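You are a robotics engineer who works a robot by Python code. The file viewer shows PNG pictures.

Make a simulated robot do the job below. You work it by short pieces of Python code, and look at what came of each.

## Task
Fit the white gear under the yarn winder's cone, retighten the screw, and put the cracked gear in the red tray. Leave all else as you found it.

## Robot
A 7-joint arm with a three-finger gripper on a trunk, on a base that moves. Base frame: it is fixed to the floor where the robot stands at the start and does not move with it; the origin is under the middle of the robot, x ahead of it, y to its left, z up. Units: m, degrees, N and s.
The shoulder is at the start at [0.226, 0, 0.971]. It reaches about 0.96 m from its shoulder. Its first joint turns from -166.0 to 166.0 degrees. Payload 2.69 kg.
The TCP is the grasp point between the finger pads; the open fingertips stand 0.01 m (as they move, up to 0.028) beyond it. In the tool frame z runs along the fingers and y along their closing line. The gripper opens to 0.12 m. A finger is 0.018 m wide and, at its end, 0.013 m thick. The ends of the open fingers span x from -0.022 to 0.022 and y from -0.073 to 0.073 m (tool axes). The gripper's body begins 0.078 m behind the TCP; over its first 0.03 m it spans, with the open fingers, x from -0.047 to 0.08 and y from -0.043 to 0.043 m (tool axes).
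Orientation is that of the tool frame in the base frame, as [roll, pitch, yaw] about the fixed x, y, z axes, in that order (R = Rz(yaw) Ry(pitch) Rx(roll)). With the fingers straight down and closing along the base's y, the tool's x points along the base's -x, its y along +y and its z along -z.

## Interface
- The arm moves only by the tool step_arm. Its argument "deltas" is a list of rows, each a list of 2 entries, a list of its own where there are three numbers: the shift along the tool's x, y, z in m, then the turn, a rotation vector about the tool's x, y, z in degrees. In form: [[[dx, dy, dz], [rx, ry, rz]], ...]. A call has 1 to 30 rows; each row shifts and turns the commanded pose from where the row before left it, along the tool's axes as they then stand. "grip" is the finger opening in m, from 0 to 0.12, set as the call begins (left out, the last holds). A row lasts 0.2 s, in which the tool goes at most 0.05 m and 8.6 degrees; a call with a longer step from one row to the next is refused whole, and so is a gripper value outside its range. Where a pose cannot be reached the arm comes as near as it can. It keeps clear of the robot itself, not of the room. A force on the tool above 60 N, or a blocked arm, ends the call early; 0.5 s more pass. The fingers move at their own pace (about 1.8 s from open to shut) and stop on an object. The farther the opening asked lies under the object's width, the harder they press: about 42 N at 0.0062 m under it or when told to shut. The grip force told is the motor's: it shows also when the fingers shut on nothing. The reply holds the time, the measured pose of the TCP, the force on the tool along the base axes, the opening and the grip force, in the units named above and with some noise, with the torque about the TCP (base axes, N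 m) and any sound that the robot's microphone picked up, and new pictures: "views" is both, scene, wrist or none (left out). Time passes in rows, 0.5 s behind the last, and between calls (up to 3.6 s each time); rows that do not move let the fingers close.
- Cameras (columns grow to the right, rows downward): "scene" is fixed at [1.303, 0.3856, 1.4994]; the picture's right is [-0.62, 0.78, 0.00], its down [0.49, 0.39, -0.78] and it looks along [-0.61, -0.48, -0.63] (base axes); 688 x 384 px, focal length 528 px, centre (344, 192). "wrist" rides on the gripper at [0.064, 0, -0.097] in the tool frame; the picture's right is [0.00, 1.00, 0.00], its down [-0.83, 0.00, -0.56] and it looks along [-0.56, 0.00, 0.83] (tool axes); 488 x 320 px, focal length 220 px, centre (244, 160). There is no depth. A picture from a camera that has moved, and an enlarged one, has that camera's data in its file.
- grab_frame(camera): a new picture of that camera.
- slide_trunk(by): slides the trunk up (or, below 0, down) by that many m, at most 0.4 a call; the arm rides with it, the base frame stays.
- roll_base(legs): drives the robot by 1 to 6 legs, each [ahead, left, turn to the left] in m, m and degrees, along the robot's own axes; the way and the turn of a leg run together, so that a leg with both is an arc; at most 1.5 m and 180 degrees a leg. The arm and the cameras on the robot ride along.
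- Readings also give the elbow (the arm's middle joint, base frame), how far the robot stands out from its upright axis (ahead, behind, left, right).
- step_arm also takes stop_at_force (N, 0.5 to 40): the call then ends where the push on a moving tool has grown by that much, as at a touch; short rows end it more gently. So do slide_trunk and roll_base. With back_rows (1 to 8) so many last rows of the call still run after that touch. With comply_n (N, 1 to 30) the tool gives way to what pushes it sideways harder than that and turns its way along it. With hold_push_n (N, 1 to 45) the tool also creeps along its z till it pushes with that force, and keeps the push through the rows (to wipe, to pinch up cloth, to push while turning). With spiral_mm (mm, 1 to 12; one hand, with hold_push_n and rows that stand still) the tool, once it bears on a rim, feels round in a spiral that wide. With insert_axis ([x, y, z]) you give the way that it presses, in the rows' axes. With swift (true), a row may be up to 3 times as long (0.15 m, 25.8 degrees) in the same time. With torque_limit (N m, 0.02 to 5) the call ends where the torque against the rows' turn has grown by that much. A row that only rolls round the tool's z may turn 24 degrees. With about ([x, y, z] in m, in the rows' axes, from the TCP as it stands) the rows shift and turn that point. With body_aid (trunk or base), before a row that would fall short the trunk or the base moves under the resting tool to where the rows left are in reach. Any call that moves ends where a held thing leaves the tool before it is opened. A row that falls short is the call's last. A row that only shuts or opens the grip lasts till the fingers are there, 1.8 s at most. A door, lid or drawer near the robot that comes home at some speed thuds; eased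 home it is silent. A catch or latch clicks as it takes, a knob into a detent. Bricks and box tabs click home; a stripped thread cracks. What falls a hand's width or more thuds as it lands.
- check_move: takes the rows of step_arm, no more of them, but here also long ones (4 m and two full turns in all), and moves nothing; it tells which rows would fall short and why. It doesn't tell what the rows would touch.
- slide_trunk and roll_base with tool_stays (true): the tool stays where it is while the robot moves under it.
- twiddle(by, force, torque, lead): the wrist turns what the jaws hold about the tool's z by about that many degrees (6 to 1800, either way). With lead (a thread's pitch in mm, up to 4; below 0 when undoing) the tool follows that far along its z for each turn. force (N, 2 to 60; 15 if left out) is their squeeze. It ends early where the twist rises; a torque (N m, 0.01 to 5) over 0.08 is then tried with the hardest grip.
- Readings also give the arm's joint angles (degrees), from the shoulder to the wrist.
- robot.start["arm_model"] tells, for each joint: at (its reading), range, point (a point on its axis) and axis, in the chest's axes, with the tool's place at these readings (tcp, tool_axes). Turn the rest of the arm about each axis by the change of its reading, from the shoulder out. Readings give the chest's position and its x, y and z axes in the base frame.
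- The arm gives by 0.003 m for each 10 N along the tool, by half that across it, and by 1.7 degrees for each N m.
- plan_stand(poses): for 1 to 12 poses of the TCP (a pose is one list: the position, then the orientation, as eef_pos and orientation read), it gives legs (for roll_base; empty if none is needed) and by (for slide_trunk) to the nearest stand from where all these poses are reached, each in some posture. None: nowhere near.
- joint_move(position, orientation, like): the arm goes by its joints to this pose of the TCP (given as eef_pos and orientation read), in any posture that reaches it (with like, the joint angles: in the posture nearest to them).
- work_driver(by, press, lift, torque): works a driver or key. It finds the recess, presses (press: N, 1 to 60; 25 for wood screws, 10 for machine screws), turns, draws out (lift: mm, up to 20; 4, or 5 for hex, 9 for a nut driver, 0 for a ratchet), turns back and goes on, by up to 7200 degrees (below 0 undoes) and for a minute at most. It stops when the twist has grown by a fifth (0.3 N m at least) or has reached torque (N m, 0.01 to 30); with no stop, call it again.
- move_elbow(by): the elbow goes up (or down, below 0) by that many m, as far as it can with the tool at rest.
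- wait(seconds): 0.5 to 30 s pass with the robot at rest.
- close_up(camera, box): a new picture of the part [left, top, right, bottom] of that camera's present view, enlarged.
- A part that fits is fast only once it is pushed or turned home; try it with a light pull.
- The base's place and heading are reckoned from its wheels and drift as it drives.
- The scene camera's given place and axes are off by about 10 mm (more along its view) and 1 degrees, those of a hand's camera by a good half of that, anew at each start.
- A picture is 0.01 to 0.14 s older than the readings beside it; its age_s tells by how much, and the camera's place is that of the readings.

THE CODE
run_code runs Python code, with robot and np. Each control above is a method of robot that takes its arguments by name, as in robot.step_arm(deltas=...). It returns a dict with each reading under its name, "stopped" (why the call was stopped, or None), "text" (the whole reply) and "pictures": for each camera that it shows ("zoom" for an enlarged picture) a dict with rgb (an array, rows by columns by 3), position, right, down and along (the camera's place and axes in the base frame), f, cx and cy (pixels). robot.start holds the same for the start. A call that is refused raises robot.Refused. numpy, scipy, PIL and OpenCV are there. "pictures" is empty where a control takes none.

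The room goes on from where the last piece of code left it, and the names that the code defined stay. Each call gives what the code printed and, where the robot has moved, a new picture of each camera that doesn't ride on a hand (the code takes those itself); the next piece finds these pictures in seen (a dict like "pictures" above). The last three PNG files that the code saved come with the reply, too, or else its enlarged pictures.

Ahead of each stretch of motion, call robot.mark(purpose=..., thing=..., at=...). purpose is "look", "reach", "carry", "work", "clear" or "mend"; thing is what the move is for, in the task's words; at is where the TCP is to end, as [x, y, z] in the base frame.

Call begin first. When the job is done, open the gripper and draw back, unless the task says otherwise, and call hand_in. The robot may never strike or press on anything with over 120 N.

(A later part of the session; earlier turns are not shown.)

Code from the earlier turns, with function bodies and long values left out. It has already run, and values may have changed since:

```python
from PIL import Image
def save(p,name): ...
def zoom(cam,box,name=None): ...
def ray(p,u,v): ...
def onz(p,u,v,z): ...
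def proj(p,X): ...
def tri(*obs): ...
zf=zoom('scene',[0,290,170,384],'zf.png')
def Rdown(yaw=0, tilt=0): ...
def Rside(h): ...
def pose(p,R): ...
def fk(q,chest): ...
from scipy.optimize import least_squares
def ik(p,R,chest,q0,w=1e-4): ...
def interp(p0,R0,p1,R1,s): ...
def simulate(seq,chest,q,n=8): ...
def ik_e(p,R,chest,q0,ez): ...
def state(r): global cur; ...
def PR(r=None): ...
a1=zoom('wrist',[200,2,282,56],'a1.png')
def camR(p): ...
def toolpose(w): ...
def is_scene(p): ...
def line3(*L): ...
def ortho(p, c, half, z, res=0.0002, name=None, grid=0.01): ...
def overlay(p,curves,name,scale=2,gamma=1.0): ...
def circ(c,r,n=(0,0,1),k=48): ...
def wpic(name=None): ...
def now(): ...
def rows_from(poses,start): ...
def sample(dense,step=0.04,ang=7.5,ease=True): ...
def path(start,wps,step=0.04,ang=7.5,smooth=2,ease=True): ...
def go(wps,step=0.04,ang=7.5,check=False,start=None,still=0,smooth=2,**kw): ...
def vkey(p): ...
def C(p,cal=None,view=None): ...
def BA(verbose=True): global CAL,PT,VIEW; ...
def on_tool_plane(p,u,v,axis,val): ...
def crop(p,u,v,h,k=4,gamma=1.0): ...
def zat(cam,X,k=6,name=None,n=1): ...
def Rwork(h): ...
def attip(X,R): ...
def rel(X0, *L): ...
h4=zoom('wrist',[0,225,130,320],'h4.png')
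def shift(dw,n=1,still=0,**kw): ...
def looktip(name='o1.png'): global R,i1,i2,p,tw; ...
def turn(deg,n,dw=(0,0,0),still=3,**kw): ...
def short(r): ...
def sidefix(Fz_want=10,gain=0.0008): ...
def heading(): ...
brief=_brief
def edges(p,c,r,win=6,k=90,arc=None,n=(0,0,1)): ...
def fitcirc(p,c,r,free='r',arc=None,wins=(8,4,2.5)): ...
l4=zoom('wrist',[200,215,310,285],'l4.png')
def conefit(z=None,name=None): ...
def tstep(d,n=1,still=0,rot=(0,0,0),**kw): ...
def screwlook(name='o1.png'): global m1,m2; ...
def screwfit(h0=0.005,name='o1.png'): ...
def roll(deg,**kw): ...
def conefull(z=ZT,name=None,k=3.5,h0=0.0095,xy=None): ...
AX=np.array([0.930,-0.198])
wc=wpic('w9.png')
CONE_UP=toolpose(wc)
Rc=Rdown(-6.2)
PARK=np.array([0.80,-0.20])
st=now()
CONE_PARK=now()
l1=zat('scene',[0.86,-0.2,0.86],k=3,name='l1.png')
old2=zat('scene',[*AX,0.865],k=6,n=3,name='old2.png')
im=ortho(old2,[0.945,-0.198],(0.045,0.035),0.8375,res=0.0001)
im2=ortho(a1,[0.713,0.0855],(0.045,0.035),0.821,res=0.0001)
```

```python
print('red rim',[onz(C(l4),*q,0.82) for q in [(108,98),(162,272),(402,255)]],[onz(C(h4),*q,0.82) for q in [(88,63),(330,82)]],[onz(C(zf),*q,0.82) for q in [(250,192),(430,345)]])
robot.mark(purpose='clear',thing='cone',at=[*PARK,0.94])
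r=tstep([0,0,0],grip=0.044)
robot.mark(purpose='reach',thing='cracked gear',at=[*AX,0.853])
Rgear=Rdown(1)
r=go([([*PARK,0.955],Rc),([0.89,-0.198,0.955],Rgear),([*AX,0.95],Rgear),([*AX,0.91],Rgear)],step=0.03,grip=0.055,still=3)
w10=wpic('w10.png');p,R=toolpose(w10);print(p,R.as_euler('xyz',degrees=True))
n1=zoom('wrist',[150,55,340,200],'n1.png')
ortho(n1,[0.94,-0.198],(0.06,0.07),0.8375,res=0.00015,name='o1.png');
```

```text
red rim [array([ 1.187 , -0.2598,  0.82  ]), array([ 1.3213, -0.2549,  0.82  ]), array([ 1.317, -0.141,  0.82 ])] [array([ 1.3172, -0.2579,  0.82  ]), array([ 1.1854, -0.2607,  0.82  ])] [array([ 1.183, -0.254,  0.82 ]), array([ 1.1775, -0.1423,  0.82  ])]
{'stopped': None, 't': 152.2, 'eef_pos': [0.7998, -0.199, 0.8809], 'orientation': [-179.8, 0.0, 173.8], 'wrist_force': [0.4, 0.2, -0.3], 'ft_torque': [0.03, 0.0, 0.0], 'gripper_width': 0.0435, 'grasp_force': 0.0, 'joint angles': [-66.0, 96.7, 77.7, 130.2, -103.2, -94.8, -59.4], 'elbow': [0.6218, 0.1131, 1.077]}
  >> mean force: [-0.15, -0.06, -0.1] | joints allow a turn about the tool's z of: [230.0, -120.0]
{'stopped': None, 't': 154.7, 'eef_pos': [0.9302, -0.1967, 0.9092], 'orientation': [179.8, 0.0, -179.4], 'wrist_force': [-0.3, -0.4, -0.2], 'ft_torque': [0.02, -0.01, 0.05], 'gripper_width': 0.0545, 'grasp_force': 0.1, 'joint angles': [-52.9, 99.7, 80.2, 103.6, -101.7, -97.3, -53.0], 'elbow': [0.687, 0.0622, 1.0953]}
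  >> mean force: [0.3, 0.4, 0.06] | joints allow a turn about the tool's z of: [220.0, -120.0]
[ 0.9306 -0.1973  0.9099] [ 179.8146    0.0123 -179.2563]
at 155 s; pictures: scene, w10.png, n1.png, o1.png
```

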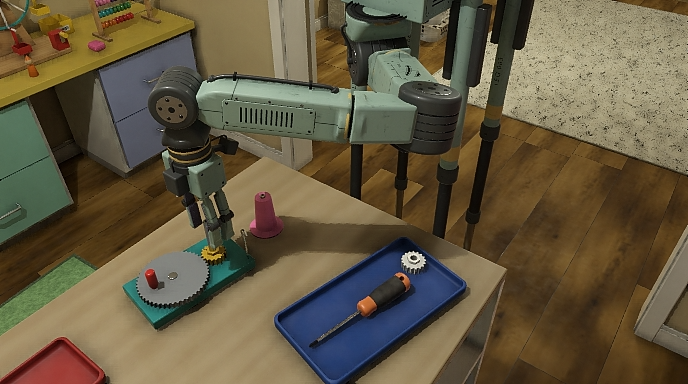

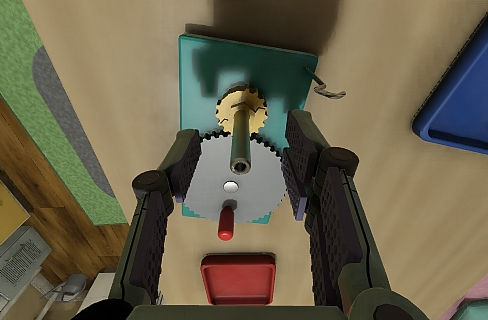

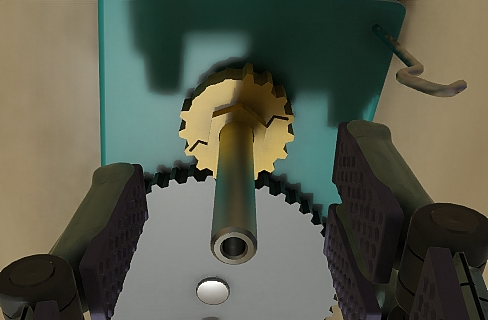

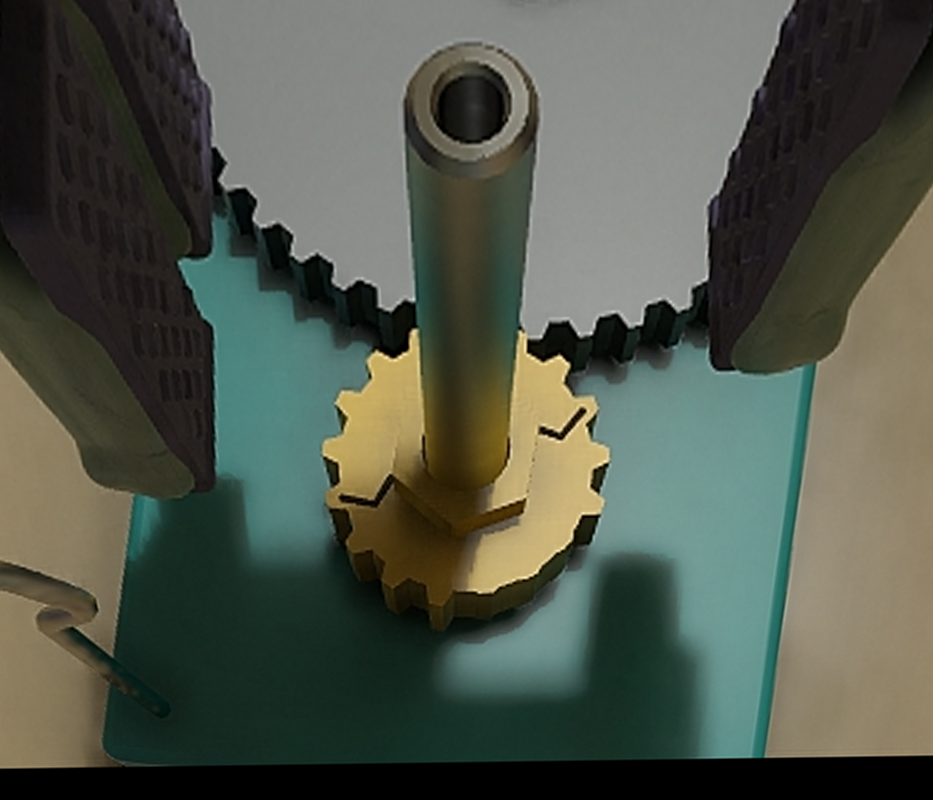

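```python
AX=np.array([0.9303,-0.1978])
def postfit(name=None,z=0.9105,k=6,r=0.0058,free='z'):
    X=np.array([*AX,z]);q=zat('wrist',X,k=k,n=2);p,R=toolpose(q);return q,p,R
q=zat('wrist',[*AX,0.911],k=6,n=2);post_w=q
c,rr,e,n=fitcirc(q,onz(C(n1,view={}),233.5,247,0.911),0.0048,wins=(4,3,2));print('post top face',c,rr,e)
c,rr2,e,n=fitcirc(q,c,0.0034,wins=(3,2,2));print('post mouth',c,rr2,e)
overlay(q,[circ(c,rr),circ(c,rr2)],'o2.png')
r=go([([*AX,0.862],Rgear)],step=0.02)
r=go([([*AX,0.8535],Rgear)],step=0.004,stop_at_force=4)
n2=zoom('wrist',[165,85,325,195],'n2.png');print(now()[0])
```

```text
post top face [ 0.9304 -0.1978  0.911 ] 0.004962034816667857 0.064
post mouth [ 0.9303 -0.1978  0.911 ] 0.0035011738381663412 0.019
{'stopped': None, 't': 156.0, 'eef_pos': [0.9306, -0.1973, 0.8618], 'orientation': [-179.8, 0.3, -178.9], 'wrist_force': [0.2, 0.3, 0.4], 'ft_torque': [-0.02, 0.0, -0.01], 'gripper_width': 0.0545, 'grasp_force': 0.0, 'joint angles': [-53.7, 96.4, 84.5, 105.9, -97.6, -93.2, -54.0], 'elbow': [0.684, 0.0692, 1.0712]}
  >> joints allow a turn about the tool's z of: [220.0, -120.0]
{'stopped': None, 't': 157.2, 'eef_pos': [0.9287, -0.1972, 0.8526], 'orientation': [179.8, 0.0, -178.8], 'wrist_force': [-0.1, -0.3, -0.3], 'ft_torque': [0.03, -0.03, -0.03], 'gripper_width': 0.0545, 'grasp_force': 0.2, 'joint angles': [-53.4, 95.7, 85.5, 106.0, -96.6, -92.9, -54.2], 'elbow': [0.6867, 0.0674, 1.0661]}
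  >> joints allow a turn about the tool's z of: [220.0, -120.0]
[ 0.9315 -0.1964  0.8516]
at 157 s; pictures: scene, o2.png, n2.png
```

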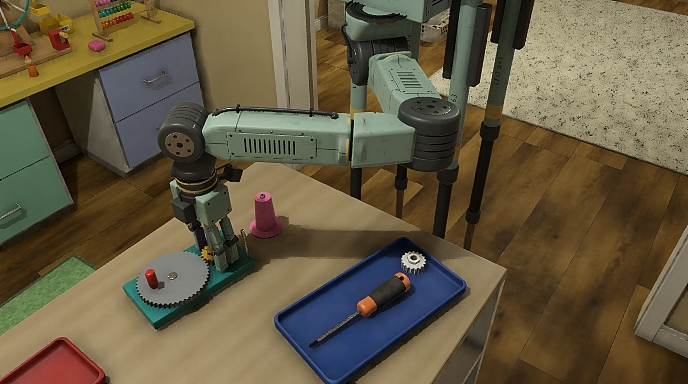

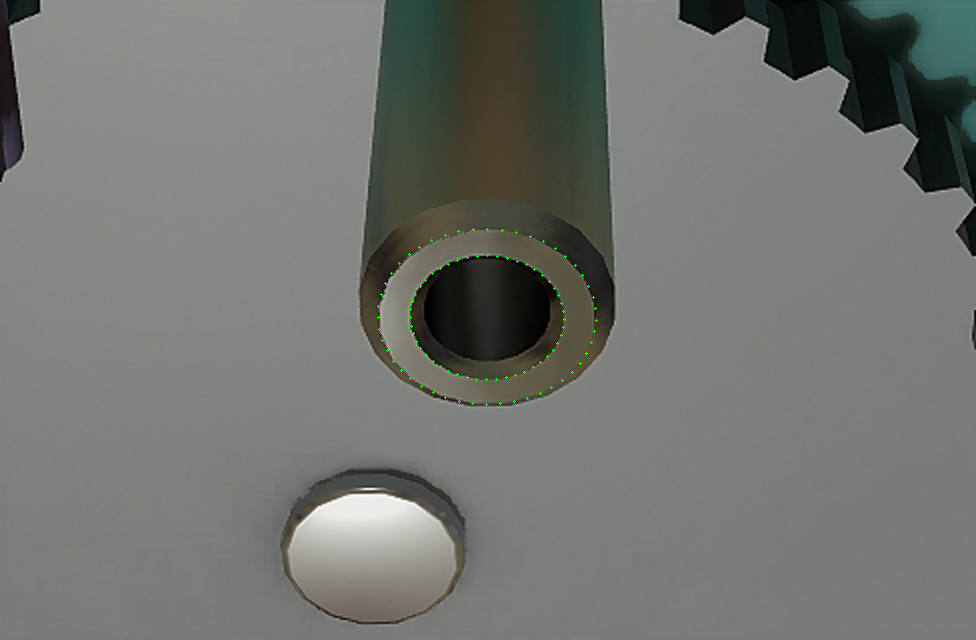

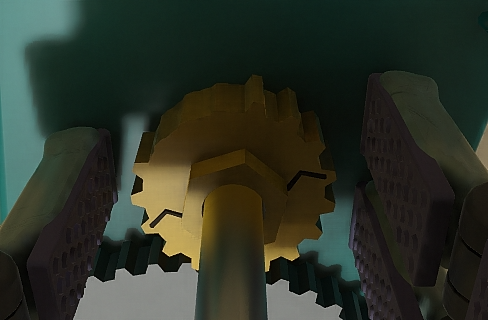

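```python
a=on_tool_plane(n2,131,183,2,0.0155);b=on_tool_plane(n2,337,183,2,0.0155);print(a,b,(a+b)/2,b-a)
dy=(a+b)[1]/2
r=tstep([0,dy-0.0003,0],n=1,still=3,grip=0.037)
GEAR_GRAB=now();print(GEAR_GRAB[0])
robot.mark(purpose='carry',thing='cracked gear',at=[1.225,-0.2,0.84])
if abs(r['gripper_width']-0.041)<0.003 and r['grasp_force']>8:
    r=shift(np.array([0,0,0.10]),n=10,stop_at_force=8)
n3=zoom('wrist',[165,85,325,195],'n3.png');l1=zat('scene',[*AX,0.895],k=3.5,name='l1.png');print(now()[0])
for tl in (12,15,18,21):
    Rr=Rdown(0,tl);pr=np.array([1.228,-0.2,0.82])-Rr.apply([0,0,0.023]);print(tl,pr)
    go([([1.12,-0.2,0.955],Rdown(0,tl*0.6)),(pr+[-0.01,0,0.06],Rr),(pr,Rr)],check=True)
```

```text
[ 0.0028 -0.0215  0.0155] [0.0029 0.0211 0.0155] [ 0.0029 -0.0002  0.0155] [0.0001 0.0426 0.    ]
{'stopped': None, 't': 158.6, 'eef_pos': [0.9296, -0.1979, 0.8525], 'orientation': [179.8, 0.0, -178.8], 'wrist_force': [1.1, 0.1, -0.2], 'ft_torque': [-0.05, -0.02, -0.01], 'gripper_width': 0.0399, 'grasp_force': 16.5, 'joint angles': [-53.2, 95.7, 85.5, 105.9, -96.6, -92.9, -54.2], 'elbow': [0.6874, 0.0655, 1.0643]}
  >> mean force: [-0.03, 0.15, -0.1] | joints allow a turn about the tool's z of: [220.0, -120.0]
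[ 0.9301 -0.1987  0.8523]
{'stopped': None, 't': 163.1, 'eef_pos': [0.9298, -0.1988, 0.9509], 'orientation': [179.8, 0.0, -178.8], 'wrist_force': [-0.4, -0.6, -0.3], 'ft_torque': [0.01, -0.02, -0.02], 'gripper_width': 0.0399, 'grasp_force': 16.1, 'joint angles': [-52.4, 103.0, 77.0, 101.3, -105.4, -100.0, -52.9], 'elbow': [0.6856, 0.0598, 1.1172]}
  >> joints allow a turn about the tool's z of: [220.0, -120.0]
[ 0.9307 -0.1996  0.9508]
12 [ 1.2232 -0.2     0.8425]
10 would fall short: row 9 (row 9: the arm is stretched; short by 0.02 m and 0.0 degrees; no clear posture reaches the last pose from here; it does with the base 0.1 m ahead and 0.0 to the left; it does with the tool turned by [0.0, -15.0, 0.0] degrees about the base axes; with body_aid the robot looks for a place from which the rows are in reach)
15 [ 1.222  -0.2     0.8422]
10 every row is in reach
18 [ 1.2209 -0.2     0.8419]
10 every row is in reach
21 [ 1.2198 -0.2     0.8415]
10 every row is in reach
at 163 s; pictures: scene, n3.png, l1.png
```

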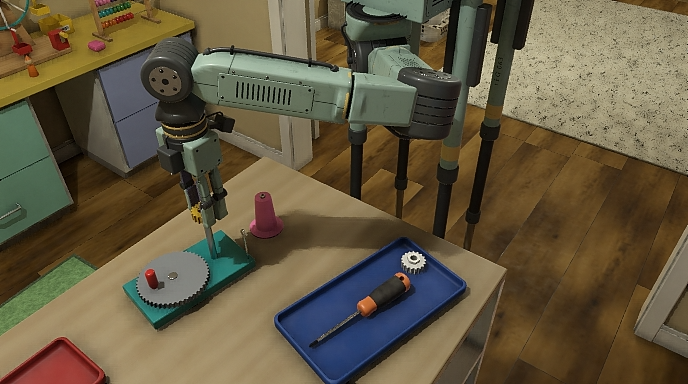

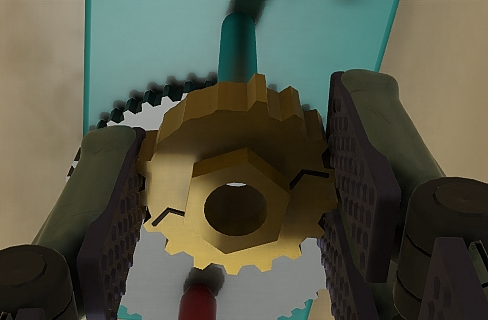

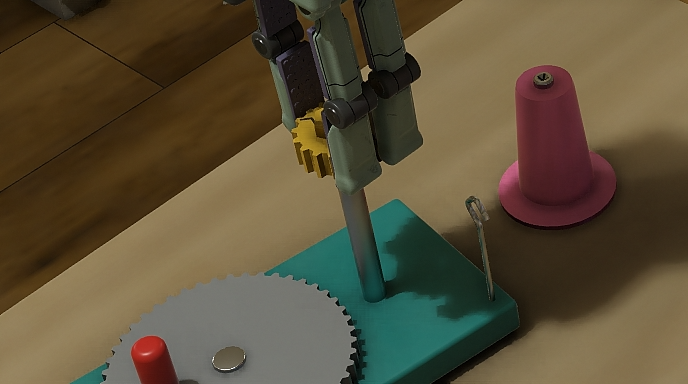

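```python
gear_up_w=n3;gear_up_s=l1
Rr=Rdown(0,18);pr=np.array([1.226,-0.2,0.8419])
r=go([([0.97,-0.2,0.962],Rgear),([1.13,-0.2,0.95],Rdown(0,12)),(pr+[-0.008,0,0.06],Rr),(pr+[0,0,0.012],Rr)],step=0.035)
w11=wpic('w11.png');print(now()[0]);l1=zoom('scene',[0,250,170,384],'l1.png')
```

```text
{'stopped': None, 't': 165.8, 'eef_pos': [1.226, -0.2009, 0.8556], 'orientation': [-179.7, 18.0, 179.8], 'wrist_force': [0.5, -0.2, 0.2], 'ft_torque': [0.02, 0.01, 0.0], 'gripper_width': 0.0399, 'grasp_force': 16.4, 'joint angles': [-16.5, 93.1, 85.7, 33.0, -83.2, -77.6, -16.7], 'elbow': [0.7999, -0.1301, 1.0485]}
  >> joints allow a turn about the tool's z of: [190.0, -150.0]
[ 1.2256 -0.2015  0.8559]
at 166 s; pictures: scene, w11.png, l1.png
```

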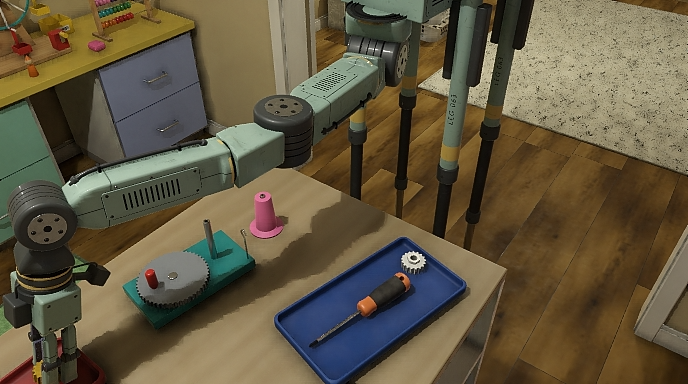

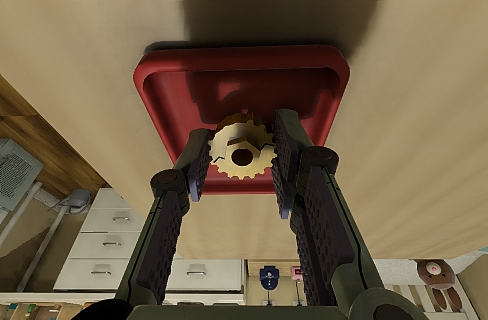

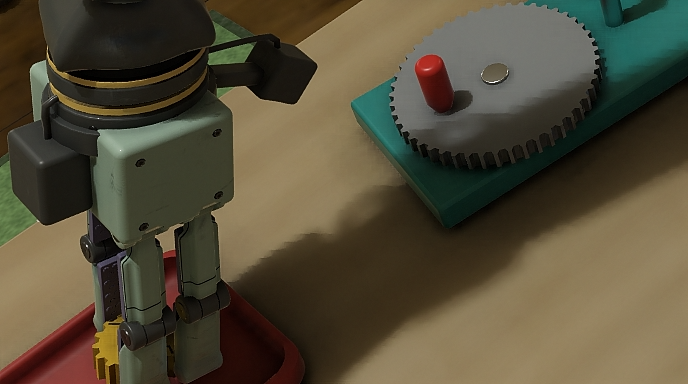

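```python
r=tstep(now()[1].inv().apply([0,0,-0.024]),n=8,rot=(0,0,0),stop_at_force=2.5);print(now()[0])
if r['stopped']:
    robot.mark(purpose='clear',thing='cracked gear',at=[1.2,-0.2,0.92])
    r=tstep([0,0,0],grip=0.055)
w11=wpic('w11.png')
```

```text
{'stopped': "stopped in row 7: the force on the tool changed by as much as was asked; the commanded pose now lies on the row's line, as far along as the tool got", 't': 167.7, 'eef_pos': [1.2249, -0.2004, 0.8392], 'orientation': [-179.7, 18.0, 179.8], 'wrist_force': [-0.1, -1.0, 1.2], 'ft_torque': [-0.01, -0.02, 0.01], 'gripper_width': 0.0399, 'grasp_force': 15.7, 'joint angles': [-16.9, 91.7, 85.5, 33.8, -82.3, -76.6, -17.3], 'elbow': [0.7998, -0.1283, 1.0393]}
  >> joints allow a turn about the tool's z of: [190.0, -150.0] | stopped in row 7: the force on the tool changed by as much as was asked; the commanded pose now lies on the row's line, as far along as the tool got
[ 1.2247 -0.2018  0.8395]
{'stopped': None, 't': 168.2, 'eef_pos': [1.2249, -0.2003, 0.8391], 'orientation': [-179.7, 18.0, 179.8], 'wrist_force': [0.7, 0.0, 0.6], 'ft_torque': [0.03, 0.02, 0.02], 'gripper_width': 0.0551, 'grasp_force': 0.1, 'joint angles': [-16.9, 91.7, 85.6, 33.8, -82.3, -76.6, -17.3], 'elbow': [0.7998, -0.1283, 1.0393]}
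  >> mean force: [0.16, -0.41, -0.14] | joints allow a turn about the tool's z of: [190.0, -150.0]
at 168 s; pictures: scene, w11.png
```

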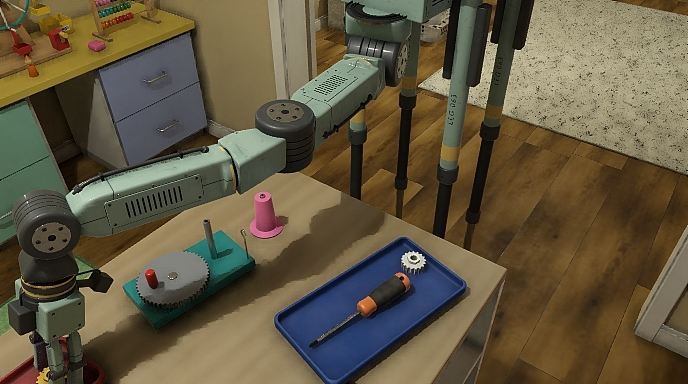

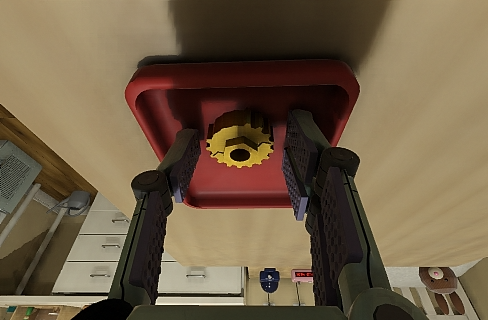

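```python
G=np.array([0.7132,0.0853]);Rw=Rdown(-26.7)
robot.mark(purpose='reach',thing='white gear',at=[*G,0.836])
st=now()
wp=[(st[0]+[-0.025,0,0.11],Rr),([1.1,-0.09,0.955],Rdown(-5,8)),([0.74,0.075,0.945],Rw),([*G,0.92],Rw),([*G,0.875],Rw)]
print(np.array([a for a,b in path(st,wp,step=0.045)]))
r=go(wp,step=0.045,start=st,still=3,grip=0.052)
w12=wpic('w12.png');p,R=toolpose(w12);print(p,R.as_euler('xyz',degrees=True))
n1=zoom('wrist',[140,55,350,200])
fp=[np.array([[x,y,0] for x in np.linspace(x0,x1,8) for y in (y0,y1)]+[[x,y,0] for x in (x0,x1) for y in np.linspace(y0,y1,6)]) for x0,x1,y0,y1 in [(-.022,.022,.026,.039),(-.009,.009,-.026,-.039)]]
overlay(n1,[np.array([*G,0.808])+R.apply(f) for f in fp]+[circ([*G,0.821],0.0215)],'o1.png',gamma=0.7);
```

```text
[[ 1.2197 -0.2018  0.8613]
 [ 1.2092 -0.201   0.9045]
 [ 1.1877 -0.1855  0.9388]
 [ 1.1583 -0.1554  0.9518]
 [ 1.1268 -0.1239  0.953 ]
 [ 1.0909 -0.0974  0.9533]
 [ 1.0526 -0.0744  0.9529]
 [ 1.0134 -0.053   0.9523]
 [ 0.9736 -0.0326  0.9514]
 [ 0.9332 -0.0136  0.9504]
 [ 0.8926  0.0051  0.9492]
 [ 0.852   0.0236  0.9476]
 [ 0.8114  0.0422  0.9456]
 [ 0.7708  0.0606  0.9421]
 [ 0.7305  0.0786  0.9357]
 [ 0.7132  0.0853  0.8973]
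 [ 0.7132  0.0853  0.875 ]]
{'stopped': None, 't': 172.3, 'eef_pos': [0.7147, 0.086, 0.8755], 'orientation': [-180.0, 0.0, 153.2], 'wrist_force': [0.6, -0.9, 0.0], 'ft_torque': [-0.01, 0.02, -0.03], 'gripper_width': 0.0521, 'grasp_force': 0.1, 'joint angles': [-109.1, 96.8, 80.0, 123.8, -101.4, -94.5, 11.0], 'elbow': [0.3571, 0.1508, 1.0771]}
  >> mean force: [0.1, -0.03, -0.34] | joints allow a turn about the tool's z of: [160.0, -150.0]
[0.7149 0.0845 0.875 ] [-179.8903   -0.0301  153.2184]
at 172 s; pictures: scene, w12.png, o1.png
```

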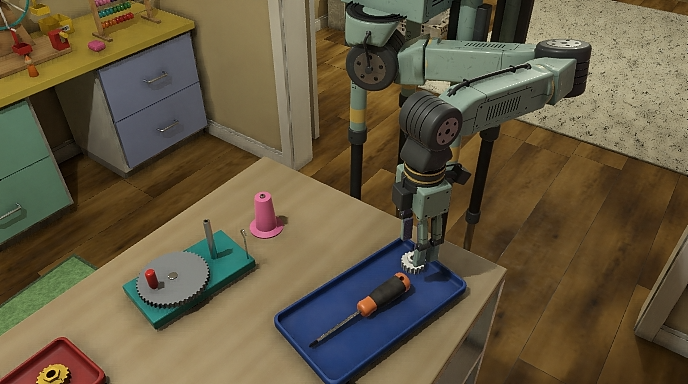

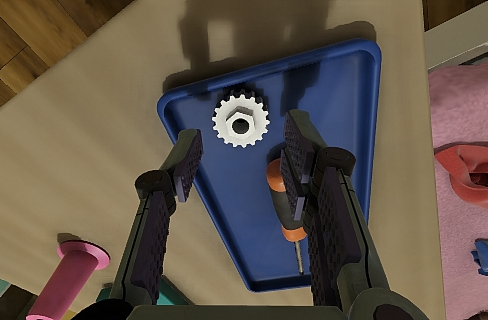

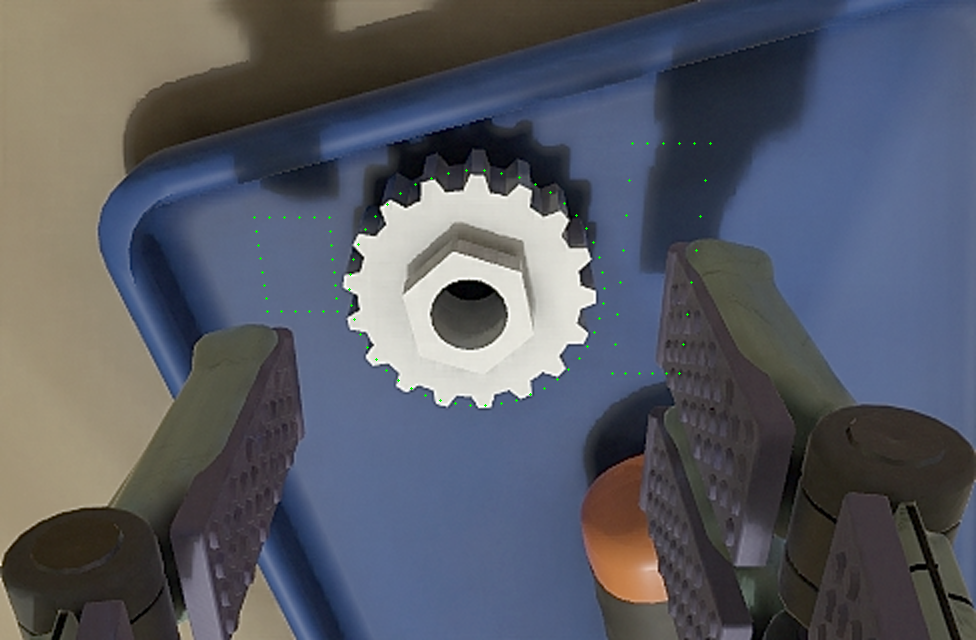

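```python
def fitpts(q,pts,r,z0):
    cp=C(q,view={});c0=np.mean([onz(cp,u,v,z0) for u,v in pts],0)
    s=least_squares(lambda x:[(np.linalg.norm(onz(cp,u,v,x[2])[:2]-x[:2])-r)*1e3 for u,v in pts],c0,x_scale=1e-3);return s.x,s.fun.round(2)
pts=np.array([(477,174),(597,297),(485,408),(343,281),(591,253),(348,323),(527,395),(402,390),(557,212),(385,205)])/2
g,e=fitpts(n1,pts,0.0215,0.821);p,R=toolpose(n1);gt=R.inv().apply(g-p);print(g,e,gt)
d=gt-[0,0.0003,0.0158]
r=tstep([d[0],d[1],d[2]-0.012],n=3)
r=tstep([0,0,0.012],n=4,stop_at_force=4)
n2=zoom('wrist',[165,85,325,195],'n2.png');print(now()[0])
```

```text
[0.7134 0.0838 0.8206] [ 0.18  0.13  0.06  0.07  0.34  0.   -0.25  0.05 -0.48 -0.12] [ 0.001  -0.0012  0.0543]
{'stopped': None, 't': 173.3, 'eef_pos': [0.7123, 0.0872, 0.8496], 'orientation': [-180.0, 0.1, 153.2], 'wrist_force': [0.3, 0.6, 0.2], 'ft_torque': [0.04, 0.02, 0.02], 'gripper_width': 0.0521, 'grasp_force': 0.1, 'joint angles': [-109.5, 94.6, 83.0, 124.9, -98.0, -93.0, 10.7], 'elbow': [0.3562, 0.1516, 1.0579]}
  >> joints allow a turn about the tool's z of: [160.0, -180.0]
{'stopped': None, 't': 174.5, 'eef_pos': [0.7135, 0.0874, 0.8371], 'orientation': [-180.0, 0.0, 153.2], 'wrist_force': [-0.5, 0.4, 0.3], 'ft_torque': [-0.03, 0.0, 0.0], 'gripper_width': 0.0521, 'grasp_force': 0.1, 'joint angles': [-109.5, 93.7, 84.4, 125.0, -96.3, -92.4, 10.8], 'elbow': [0.3598, 0.1513, 1.0558]}
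  >> joints allow a turn about the tool's z of: [160.0, -180.0]
[0.7137 0.0867 0.8373]
at 175 s; pictures: scene, n2.png
```

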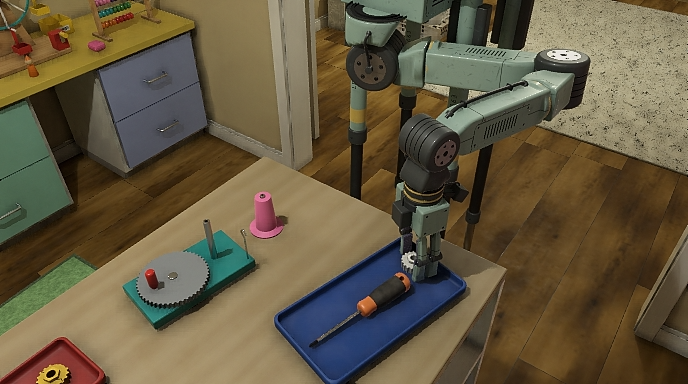

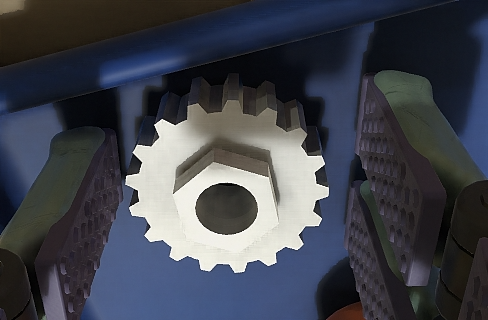

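```python
pts=[(232,100),(329,191),(238,272),(126,180),(324,160),(129,210),(297,246),(174,258),(293,112),(163,122)]
g,e=fitpts(n2,pts,0.0215,0.821);p,R=toolpose(n2);gt=R.inv().apply(g-p);print(g,e,gt)
r=tstep([gt[0],gt[1]-0.0003,0],n=1,still=3,grip=0.036)
n3=zoom('wrist',[165,85,325,195])
robot.mark(purpose='carry',thing='white gear',at=[*AX,0.853])
if r['grasp_force']>10:
    st=now()
    r=go([(st[0]+[0,0,0.10],Rw),([0.90,-0.12,0.975],Rgear),([*AX,0.972],Rgear),([*AX,0.955],Rgear)],start=st,still=4)
n4=zoom('wrist',[165,85,325,195]);l1=zat('scene',[0.930,-0.198,0.895],k=3.5,name='l1.png');print(now()[0],now()[1].as_euler('xyz',degrees=True))
overlay(n4,[],'n4.png');w13=wpic('w13.png')
```

```text
[0.7135 0.0851 0.82  ] [-0.35 -0.09  0.25  0.02 -0.17  0.39 -0.65  0.07  1.19 -0.78] [-0.0006 -0.0015  0.0173]
{'stopped': None, 't': 175.4, 'eef_pos': [0.7131, 0.0843, 0.839], 'orientation': [-180.0, 0.0, 153.2], 'wrist_force': [0.1, 1.5, 0.0], 'ft_torque': [-0.01, 0.04, 0.0], 'gripper_width': 0.0402, 'grasp_force': 19.5, 'joint angles': [-109.5, 93.7, 84.4, 125.5, -96.3, -92.4, 10.4], 'elbow': [0.3598, 0.1513, 1.0558]}
  >> mean force: [-0.25, 0.02, -0.14] | joints allow a turn about the tool's z of: [160.0, -180.0]
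{'stopped': None, 't': 178.9, 'eef_pos': [0.9317, -0.1956, 0.9556], 'orientation': [-179.9, 0.0, -179.3], 'wrist_force': [-0.3, -0.1, 0.1], 'ft_torque': [0.01, 0.01, 0.03], 'gripper_width': 0.0402, 'grasp_force': 18.3, 'joint angles': [-53.7, 108.6, 81.0, 100.8, -110.1, -94.8, -50.2], 'elbow': [0.6729, 0.0548, 1.1465]}
  >> mean force: [0.04, -0.14, -0.2] | joints allow a turn about the tool's z of: [220.0, -120.0]
[ 0.9316 -0.1974  0.9548] [-179.8871    0.015  -179.2816]
at 179 s; pictures: scene, l1.png, n4.png, w13.png
```

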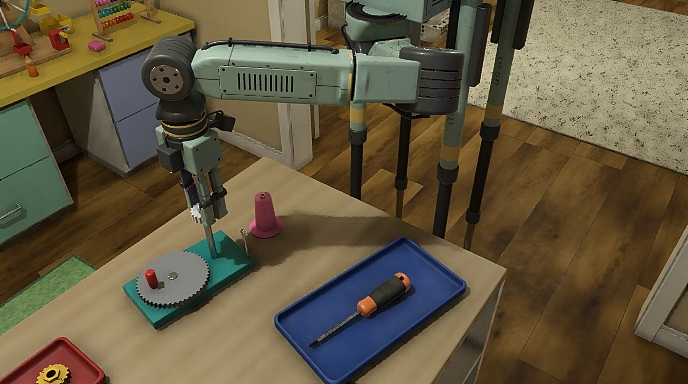

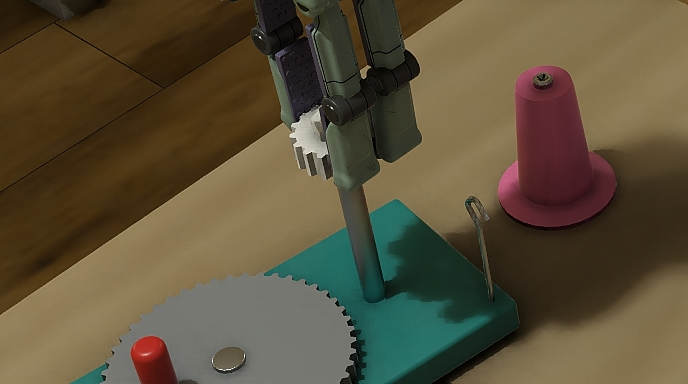

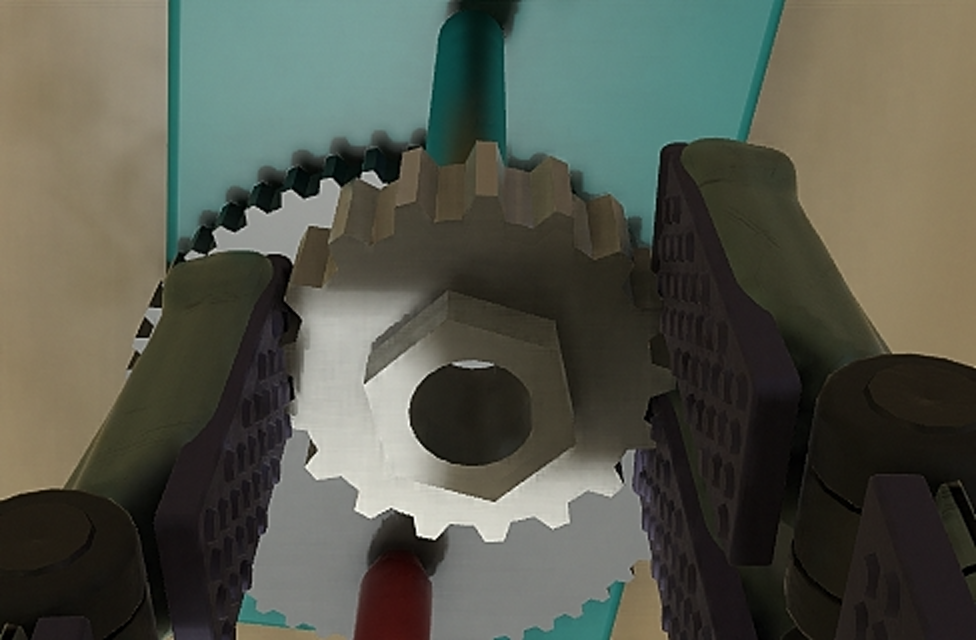

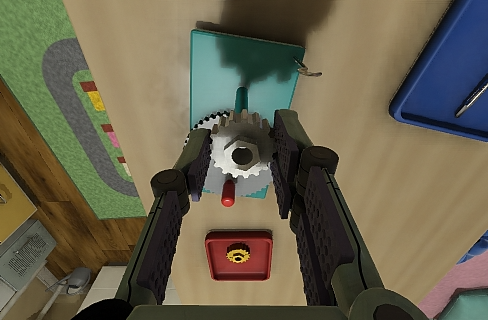

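```python
def gearcheck(q,uv_bore,uv_base,ztcp):
    p,R=toolpose(q);dz=p[2]-ztcp
    c,rb,e,n=fitcirc(q,onz(C(q,view={}),*uv_bore,p[2]-0.0105),0.0064,wins=(4,3,2))
    b=onz(C(q,view={}),*uv_base,0.8225+dz)+[0.0059,0,0]
    top=np.array([b[0],b[1],0.911+dz])
    print('bore in tool',R.inv().apply(c-p),'r',round(rb,5),'post top in tool',R.inv().apply(top-p))
gearcheck(gear_up_w,(235,209),(239.5,12.5),0.9512)
gearcheck(n4,(235,206),(236,5.5),0.9545)
Image.fromarray(np.hstack([crop(gear_up_s,350,160,70,5),crop(l1,350,160,70,5)])).save('o1.png')
Image.fromarray(np.hstack([crop(gear_up_w,236,50,50,7),crop(n4,236,50,50,7)])).save('o2.png');print(gear_up_s['cx'],gear_up_s['cy'],l1['cx'],l1['cy'])
```

```text
bore in tool [-0.0006  0.0003  0.0105] r 0.00647 post top in tool [-0.0019  0.0007  0.0402]
bore in tool [0.0001 0.0003 0.0105] r 0.00636 post top in tool [-0.0005 -0.0011  0.0435]
828.3 66.2 828.0 66.5
at 179 s; pictures: o1.png, o2.png
```

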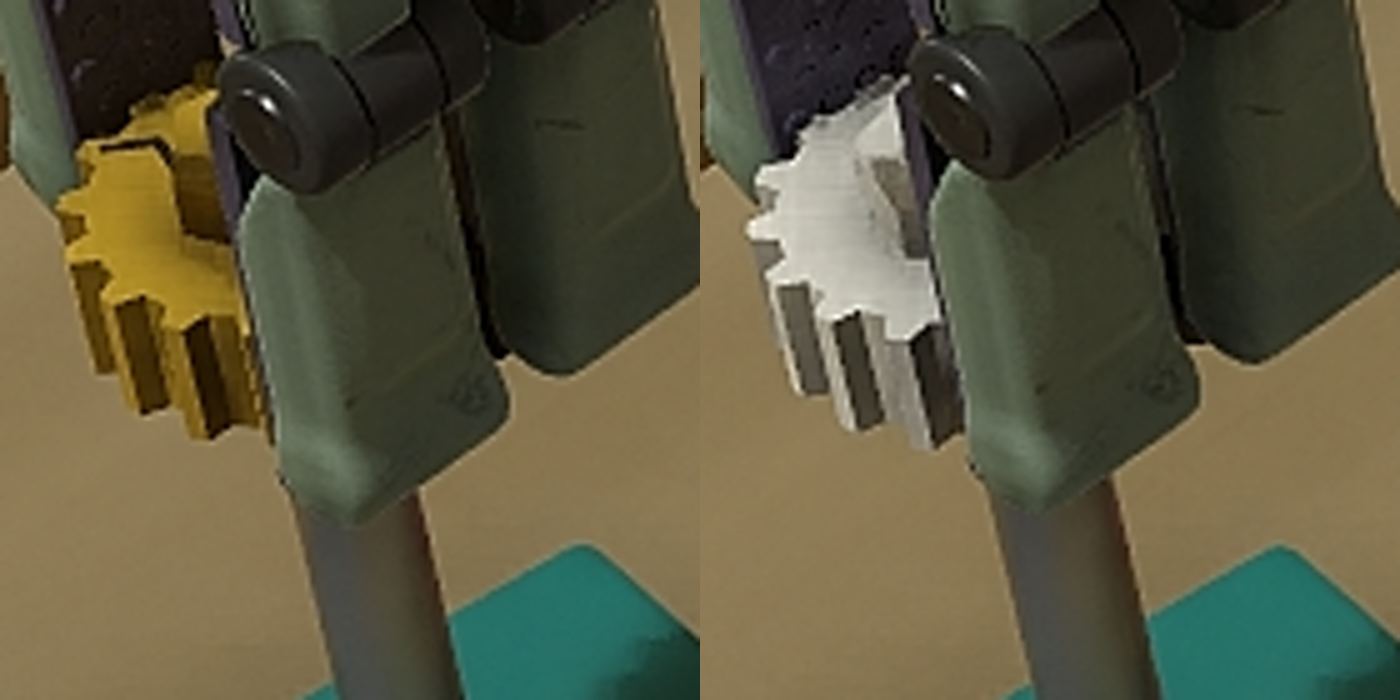

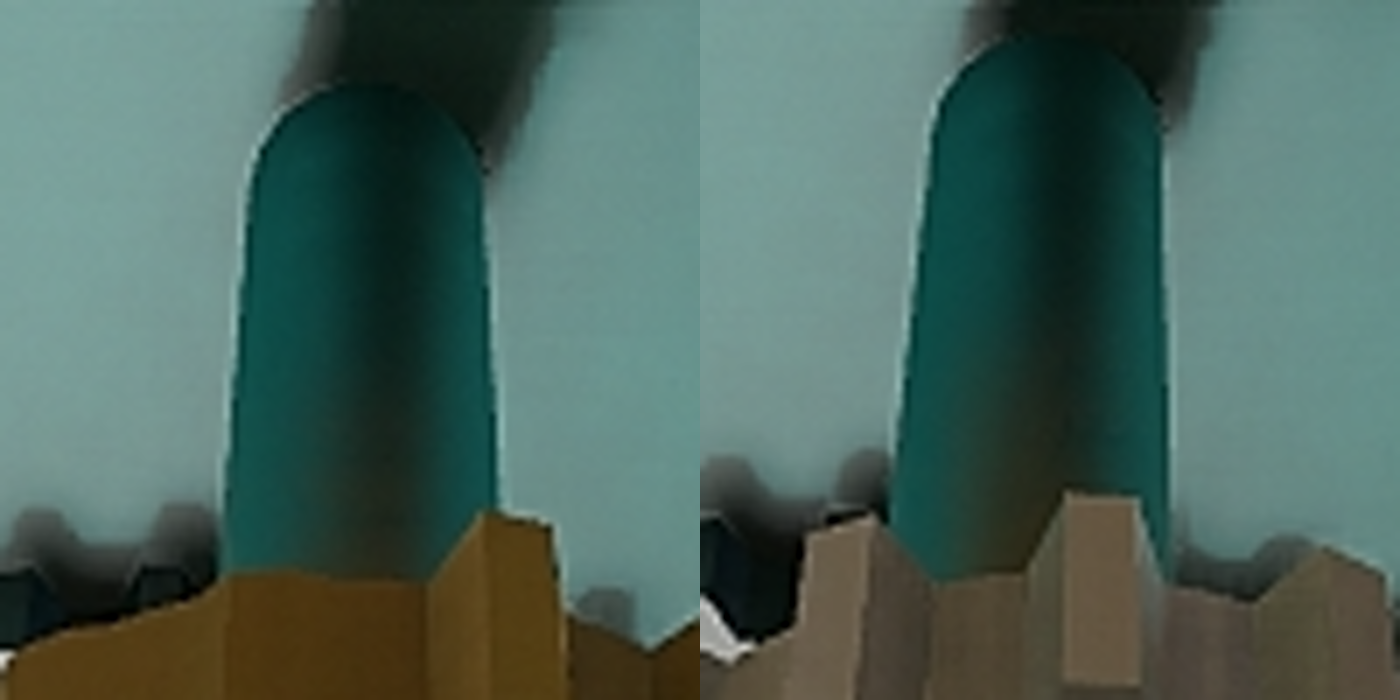

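```python
r=tstep([0.0007,-0.0015,0.007],n=2)
r=tstep([0,0,0.016],n=8,stop_at_force=3);print(now()[0])
n4=zoom('wrist',[165,85,325,195]);overlay(n4,[],'n4.png');l1=zat('scene',[0.930,-0.198,0.895],k=3.5,name='l1.png')
```

```text
{'stopped': None, 't': 179.9, 'eef_pos': [0.9298, -0.1995, 0.949], 'orientation': [-180.0, -0.1, -179.0], 'wrist_force': [-0.3, -0.1, -0.4], 'ft_torque': [-0.01, 0.06, -0.02], 'gripper_width': 0.0402, 'grasp_force': 18.5, 'joint angles': [-53.6, 108.2, 81.5, 101.4, -109.6, -94.3, -51.3], 'elbow': [0.6736, 0.0557, 1.1447]}
  >> joints allow a turn about the tool's z of: [220.0, -120.0]
{'stopped': None, 't': 181.8, 'eef_pos': [0.9291, -0.1984, 0.9317], 'orientation': [-179.9, -0.1, -179.0], 'wrist_force': [-0.3, -0.1, 0.0], 'ft_torque': [-0.01, -0.01, -0.02], 'gripper_width': 0.0402, 'grasp_force': 18.2, 'joint angles': [-53.6, 106.8, 82.7, 102.6, -108.1, -93.2, -51.8], 'elbow': [0.6757, 0.0595, 1.1354]}
  >> joints allow a turn about the tool's z of: [220.0, -120.0]
[ 0.9294 -0.1984  0.9324]
at 182 s; pictures: scene, n4.png, l1.png
```

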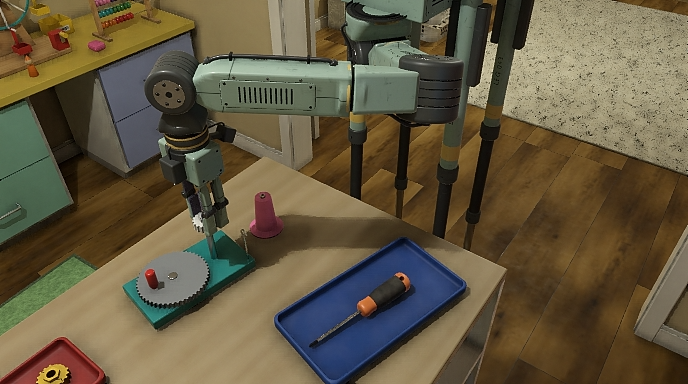

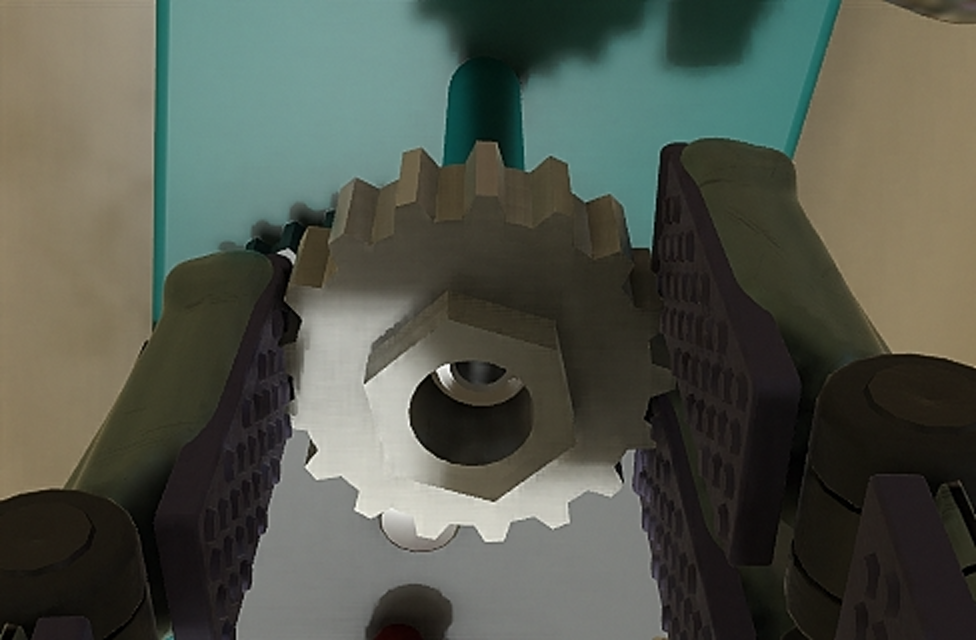

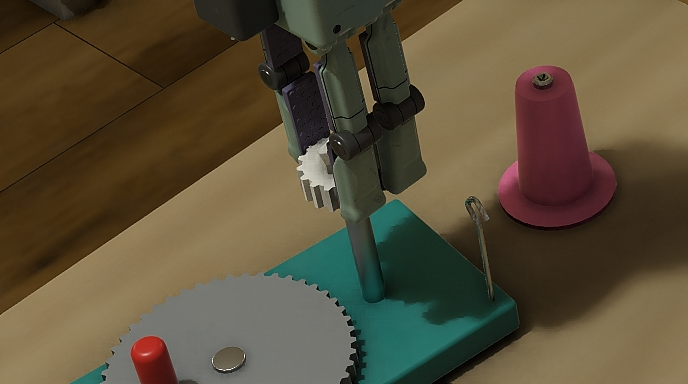

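```python
rows=[[[-0.0001,0.00003,0.01],[0,0,0]]]*7+[[[0,0,0.003],[0,0,0]]]*5
r=state(robot.step_arm(deltas=rows,stop_at_force=4));brief(r);print(now()[0])
n4=zoom('wrist',[165,85,325,195]);overlay(n4,[],'n4.png',gamma=0.7);l1=zat('scene',[0.930,-0.198,0.85],k=5,name='l1.png')
```

```text
{'stopped': "stopped in row 3: the force on the tool changed by as much as was asked; the commanded pose now lies on the row's line, as far along as the tool got", 't': 183.2, 'eef_pos': [0.929, -0.1973, 0.9174], 'orientation': [-180.0, -0.1, -179.0], 'wrist_force': [-0.5, 0.5, 0.2], 'ft_torque': [-0.04, -0.03, 0.01], 'gripper_width': 0.0402, 'grasp_force': 18.5, 'joint angles': [-53.9, 106.5, 84.3, 103.4, -107.4, -91.5, -51.9], 'elbow': [0.6747, 0.0573, 1.1314]}
  >> joints allow a turn about the tool's z of: [220.0, -120.0] | stopped in row 3: the force on the tool changed by as much as was asked; the commanded pose now lies on the row's line, as far along as the tool got
[ 0.9296 -0.1985  0.9179]
at 183 s; pictures: scene, n4.png, l1.png
```

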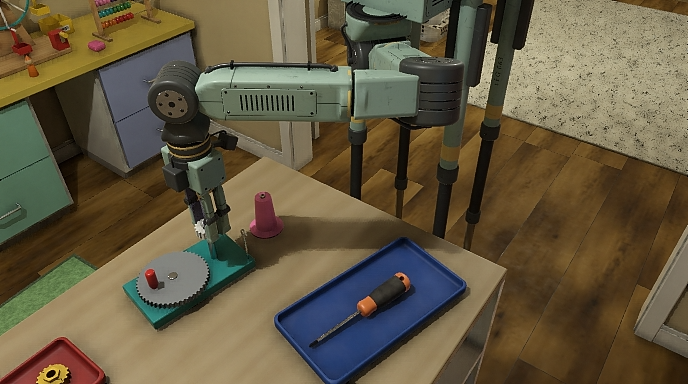

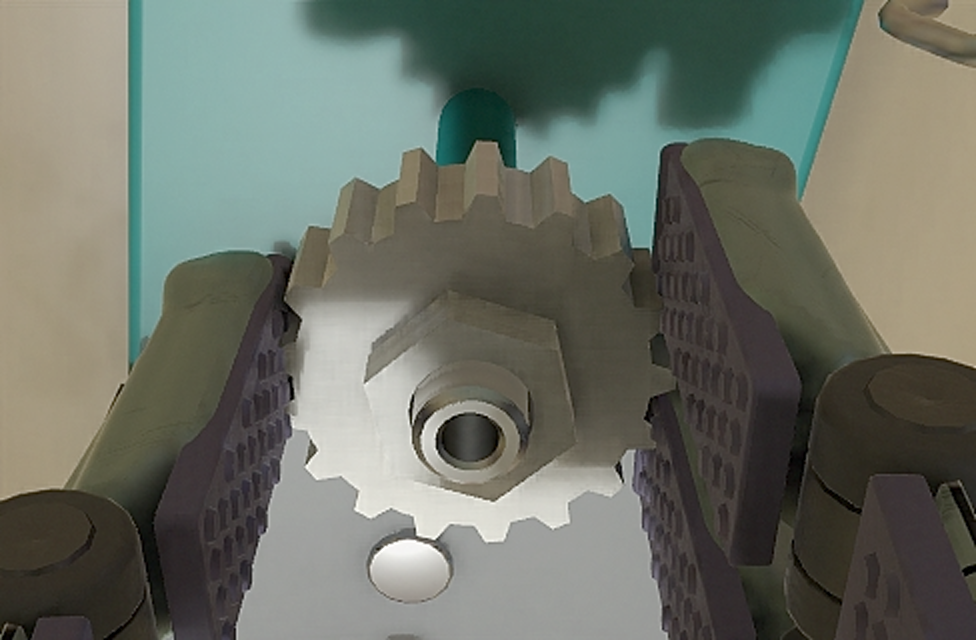

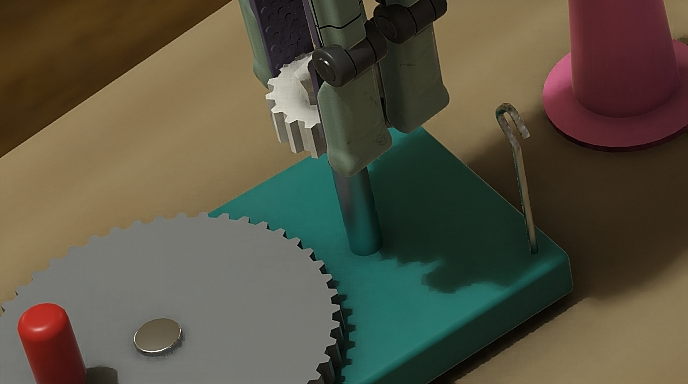

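```python
r=tstep([-0.0005,-0.0002,0.056],n=7,stop_at_force=10);print(now()[0])
if not r['stopped']:
    r=tstep([0,0,0.014],n=7,stop_at_force=6);print(now()[0])
n4=zoom('wrist',[165,85,325,195]);overlay(n4,[],'n4.png',gamma=0.7);l1=zat('scene',[0.930,-0.198,0.85],k=5,name='l1.png')
```

```text
{'stopped': None, 't': 185.9, 'eef_pos': [0.9303, -0.1972, 0.8634], 'orientation': [179.9, -0.2, -179.0], 'wrist_force': [-1.9, 2.7, 1.4], 'ft_torque': [0.08, 0.04, 0.0], 'gripper_width': 0.0402, 'grasp_force': 18.9, 'joint angles': [-53.5, 102.6, 89.2, 105.5, -102.4, -87.5, -53.1], 'elbow': [0.6813, 0.0633, 1.1041]}
  >> joints allow a turn about the tool's z of: [220.0, -120.0]
[ 0.9314 -0.1991  0.8633]
{'stopped': "stopped in row 7: the force on the tool changed by as much as was asked; the commanded pose now lies on the row's line, as far along as the tool got", 't': 187.8, 'eef_pos': [0.9307, -0.1986, 0.854], 'orientation': [-180.0, -0.1, -179.0], 'wrist_force': [-0.9, 0.8, 0.8], 'ft_torque': [0.02, 0.03, -0.01], 'gripper_width': 0.0402, 'grasp_force': 18.6, 'joint angles': [-53.6, 101.7, 89.8, 105.9, -101.4, -87.0, -53.3], 'elbow': [0.6785, 0.0629, 1.1005]}
  >> joints allow a turn about the tool's z of: [220.0, -120.0] | stopped in row 7: the force on the tool changed by as much as was asked; the commanded pose now lies on the row's line, as far along as the tool got
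[ 0.9308 -0.1986  0.8552]
at 188 s; pictures: scene, n4.png, l1.png
```

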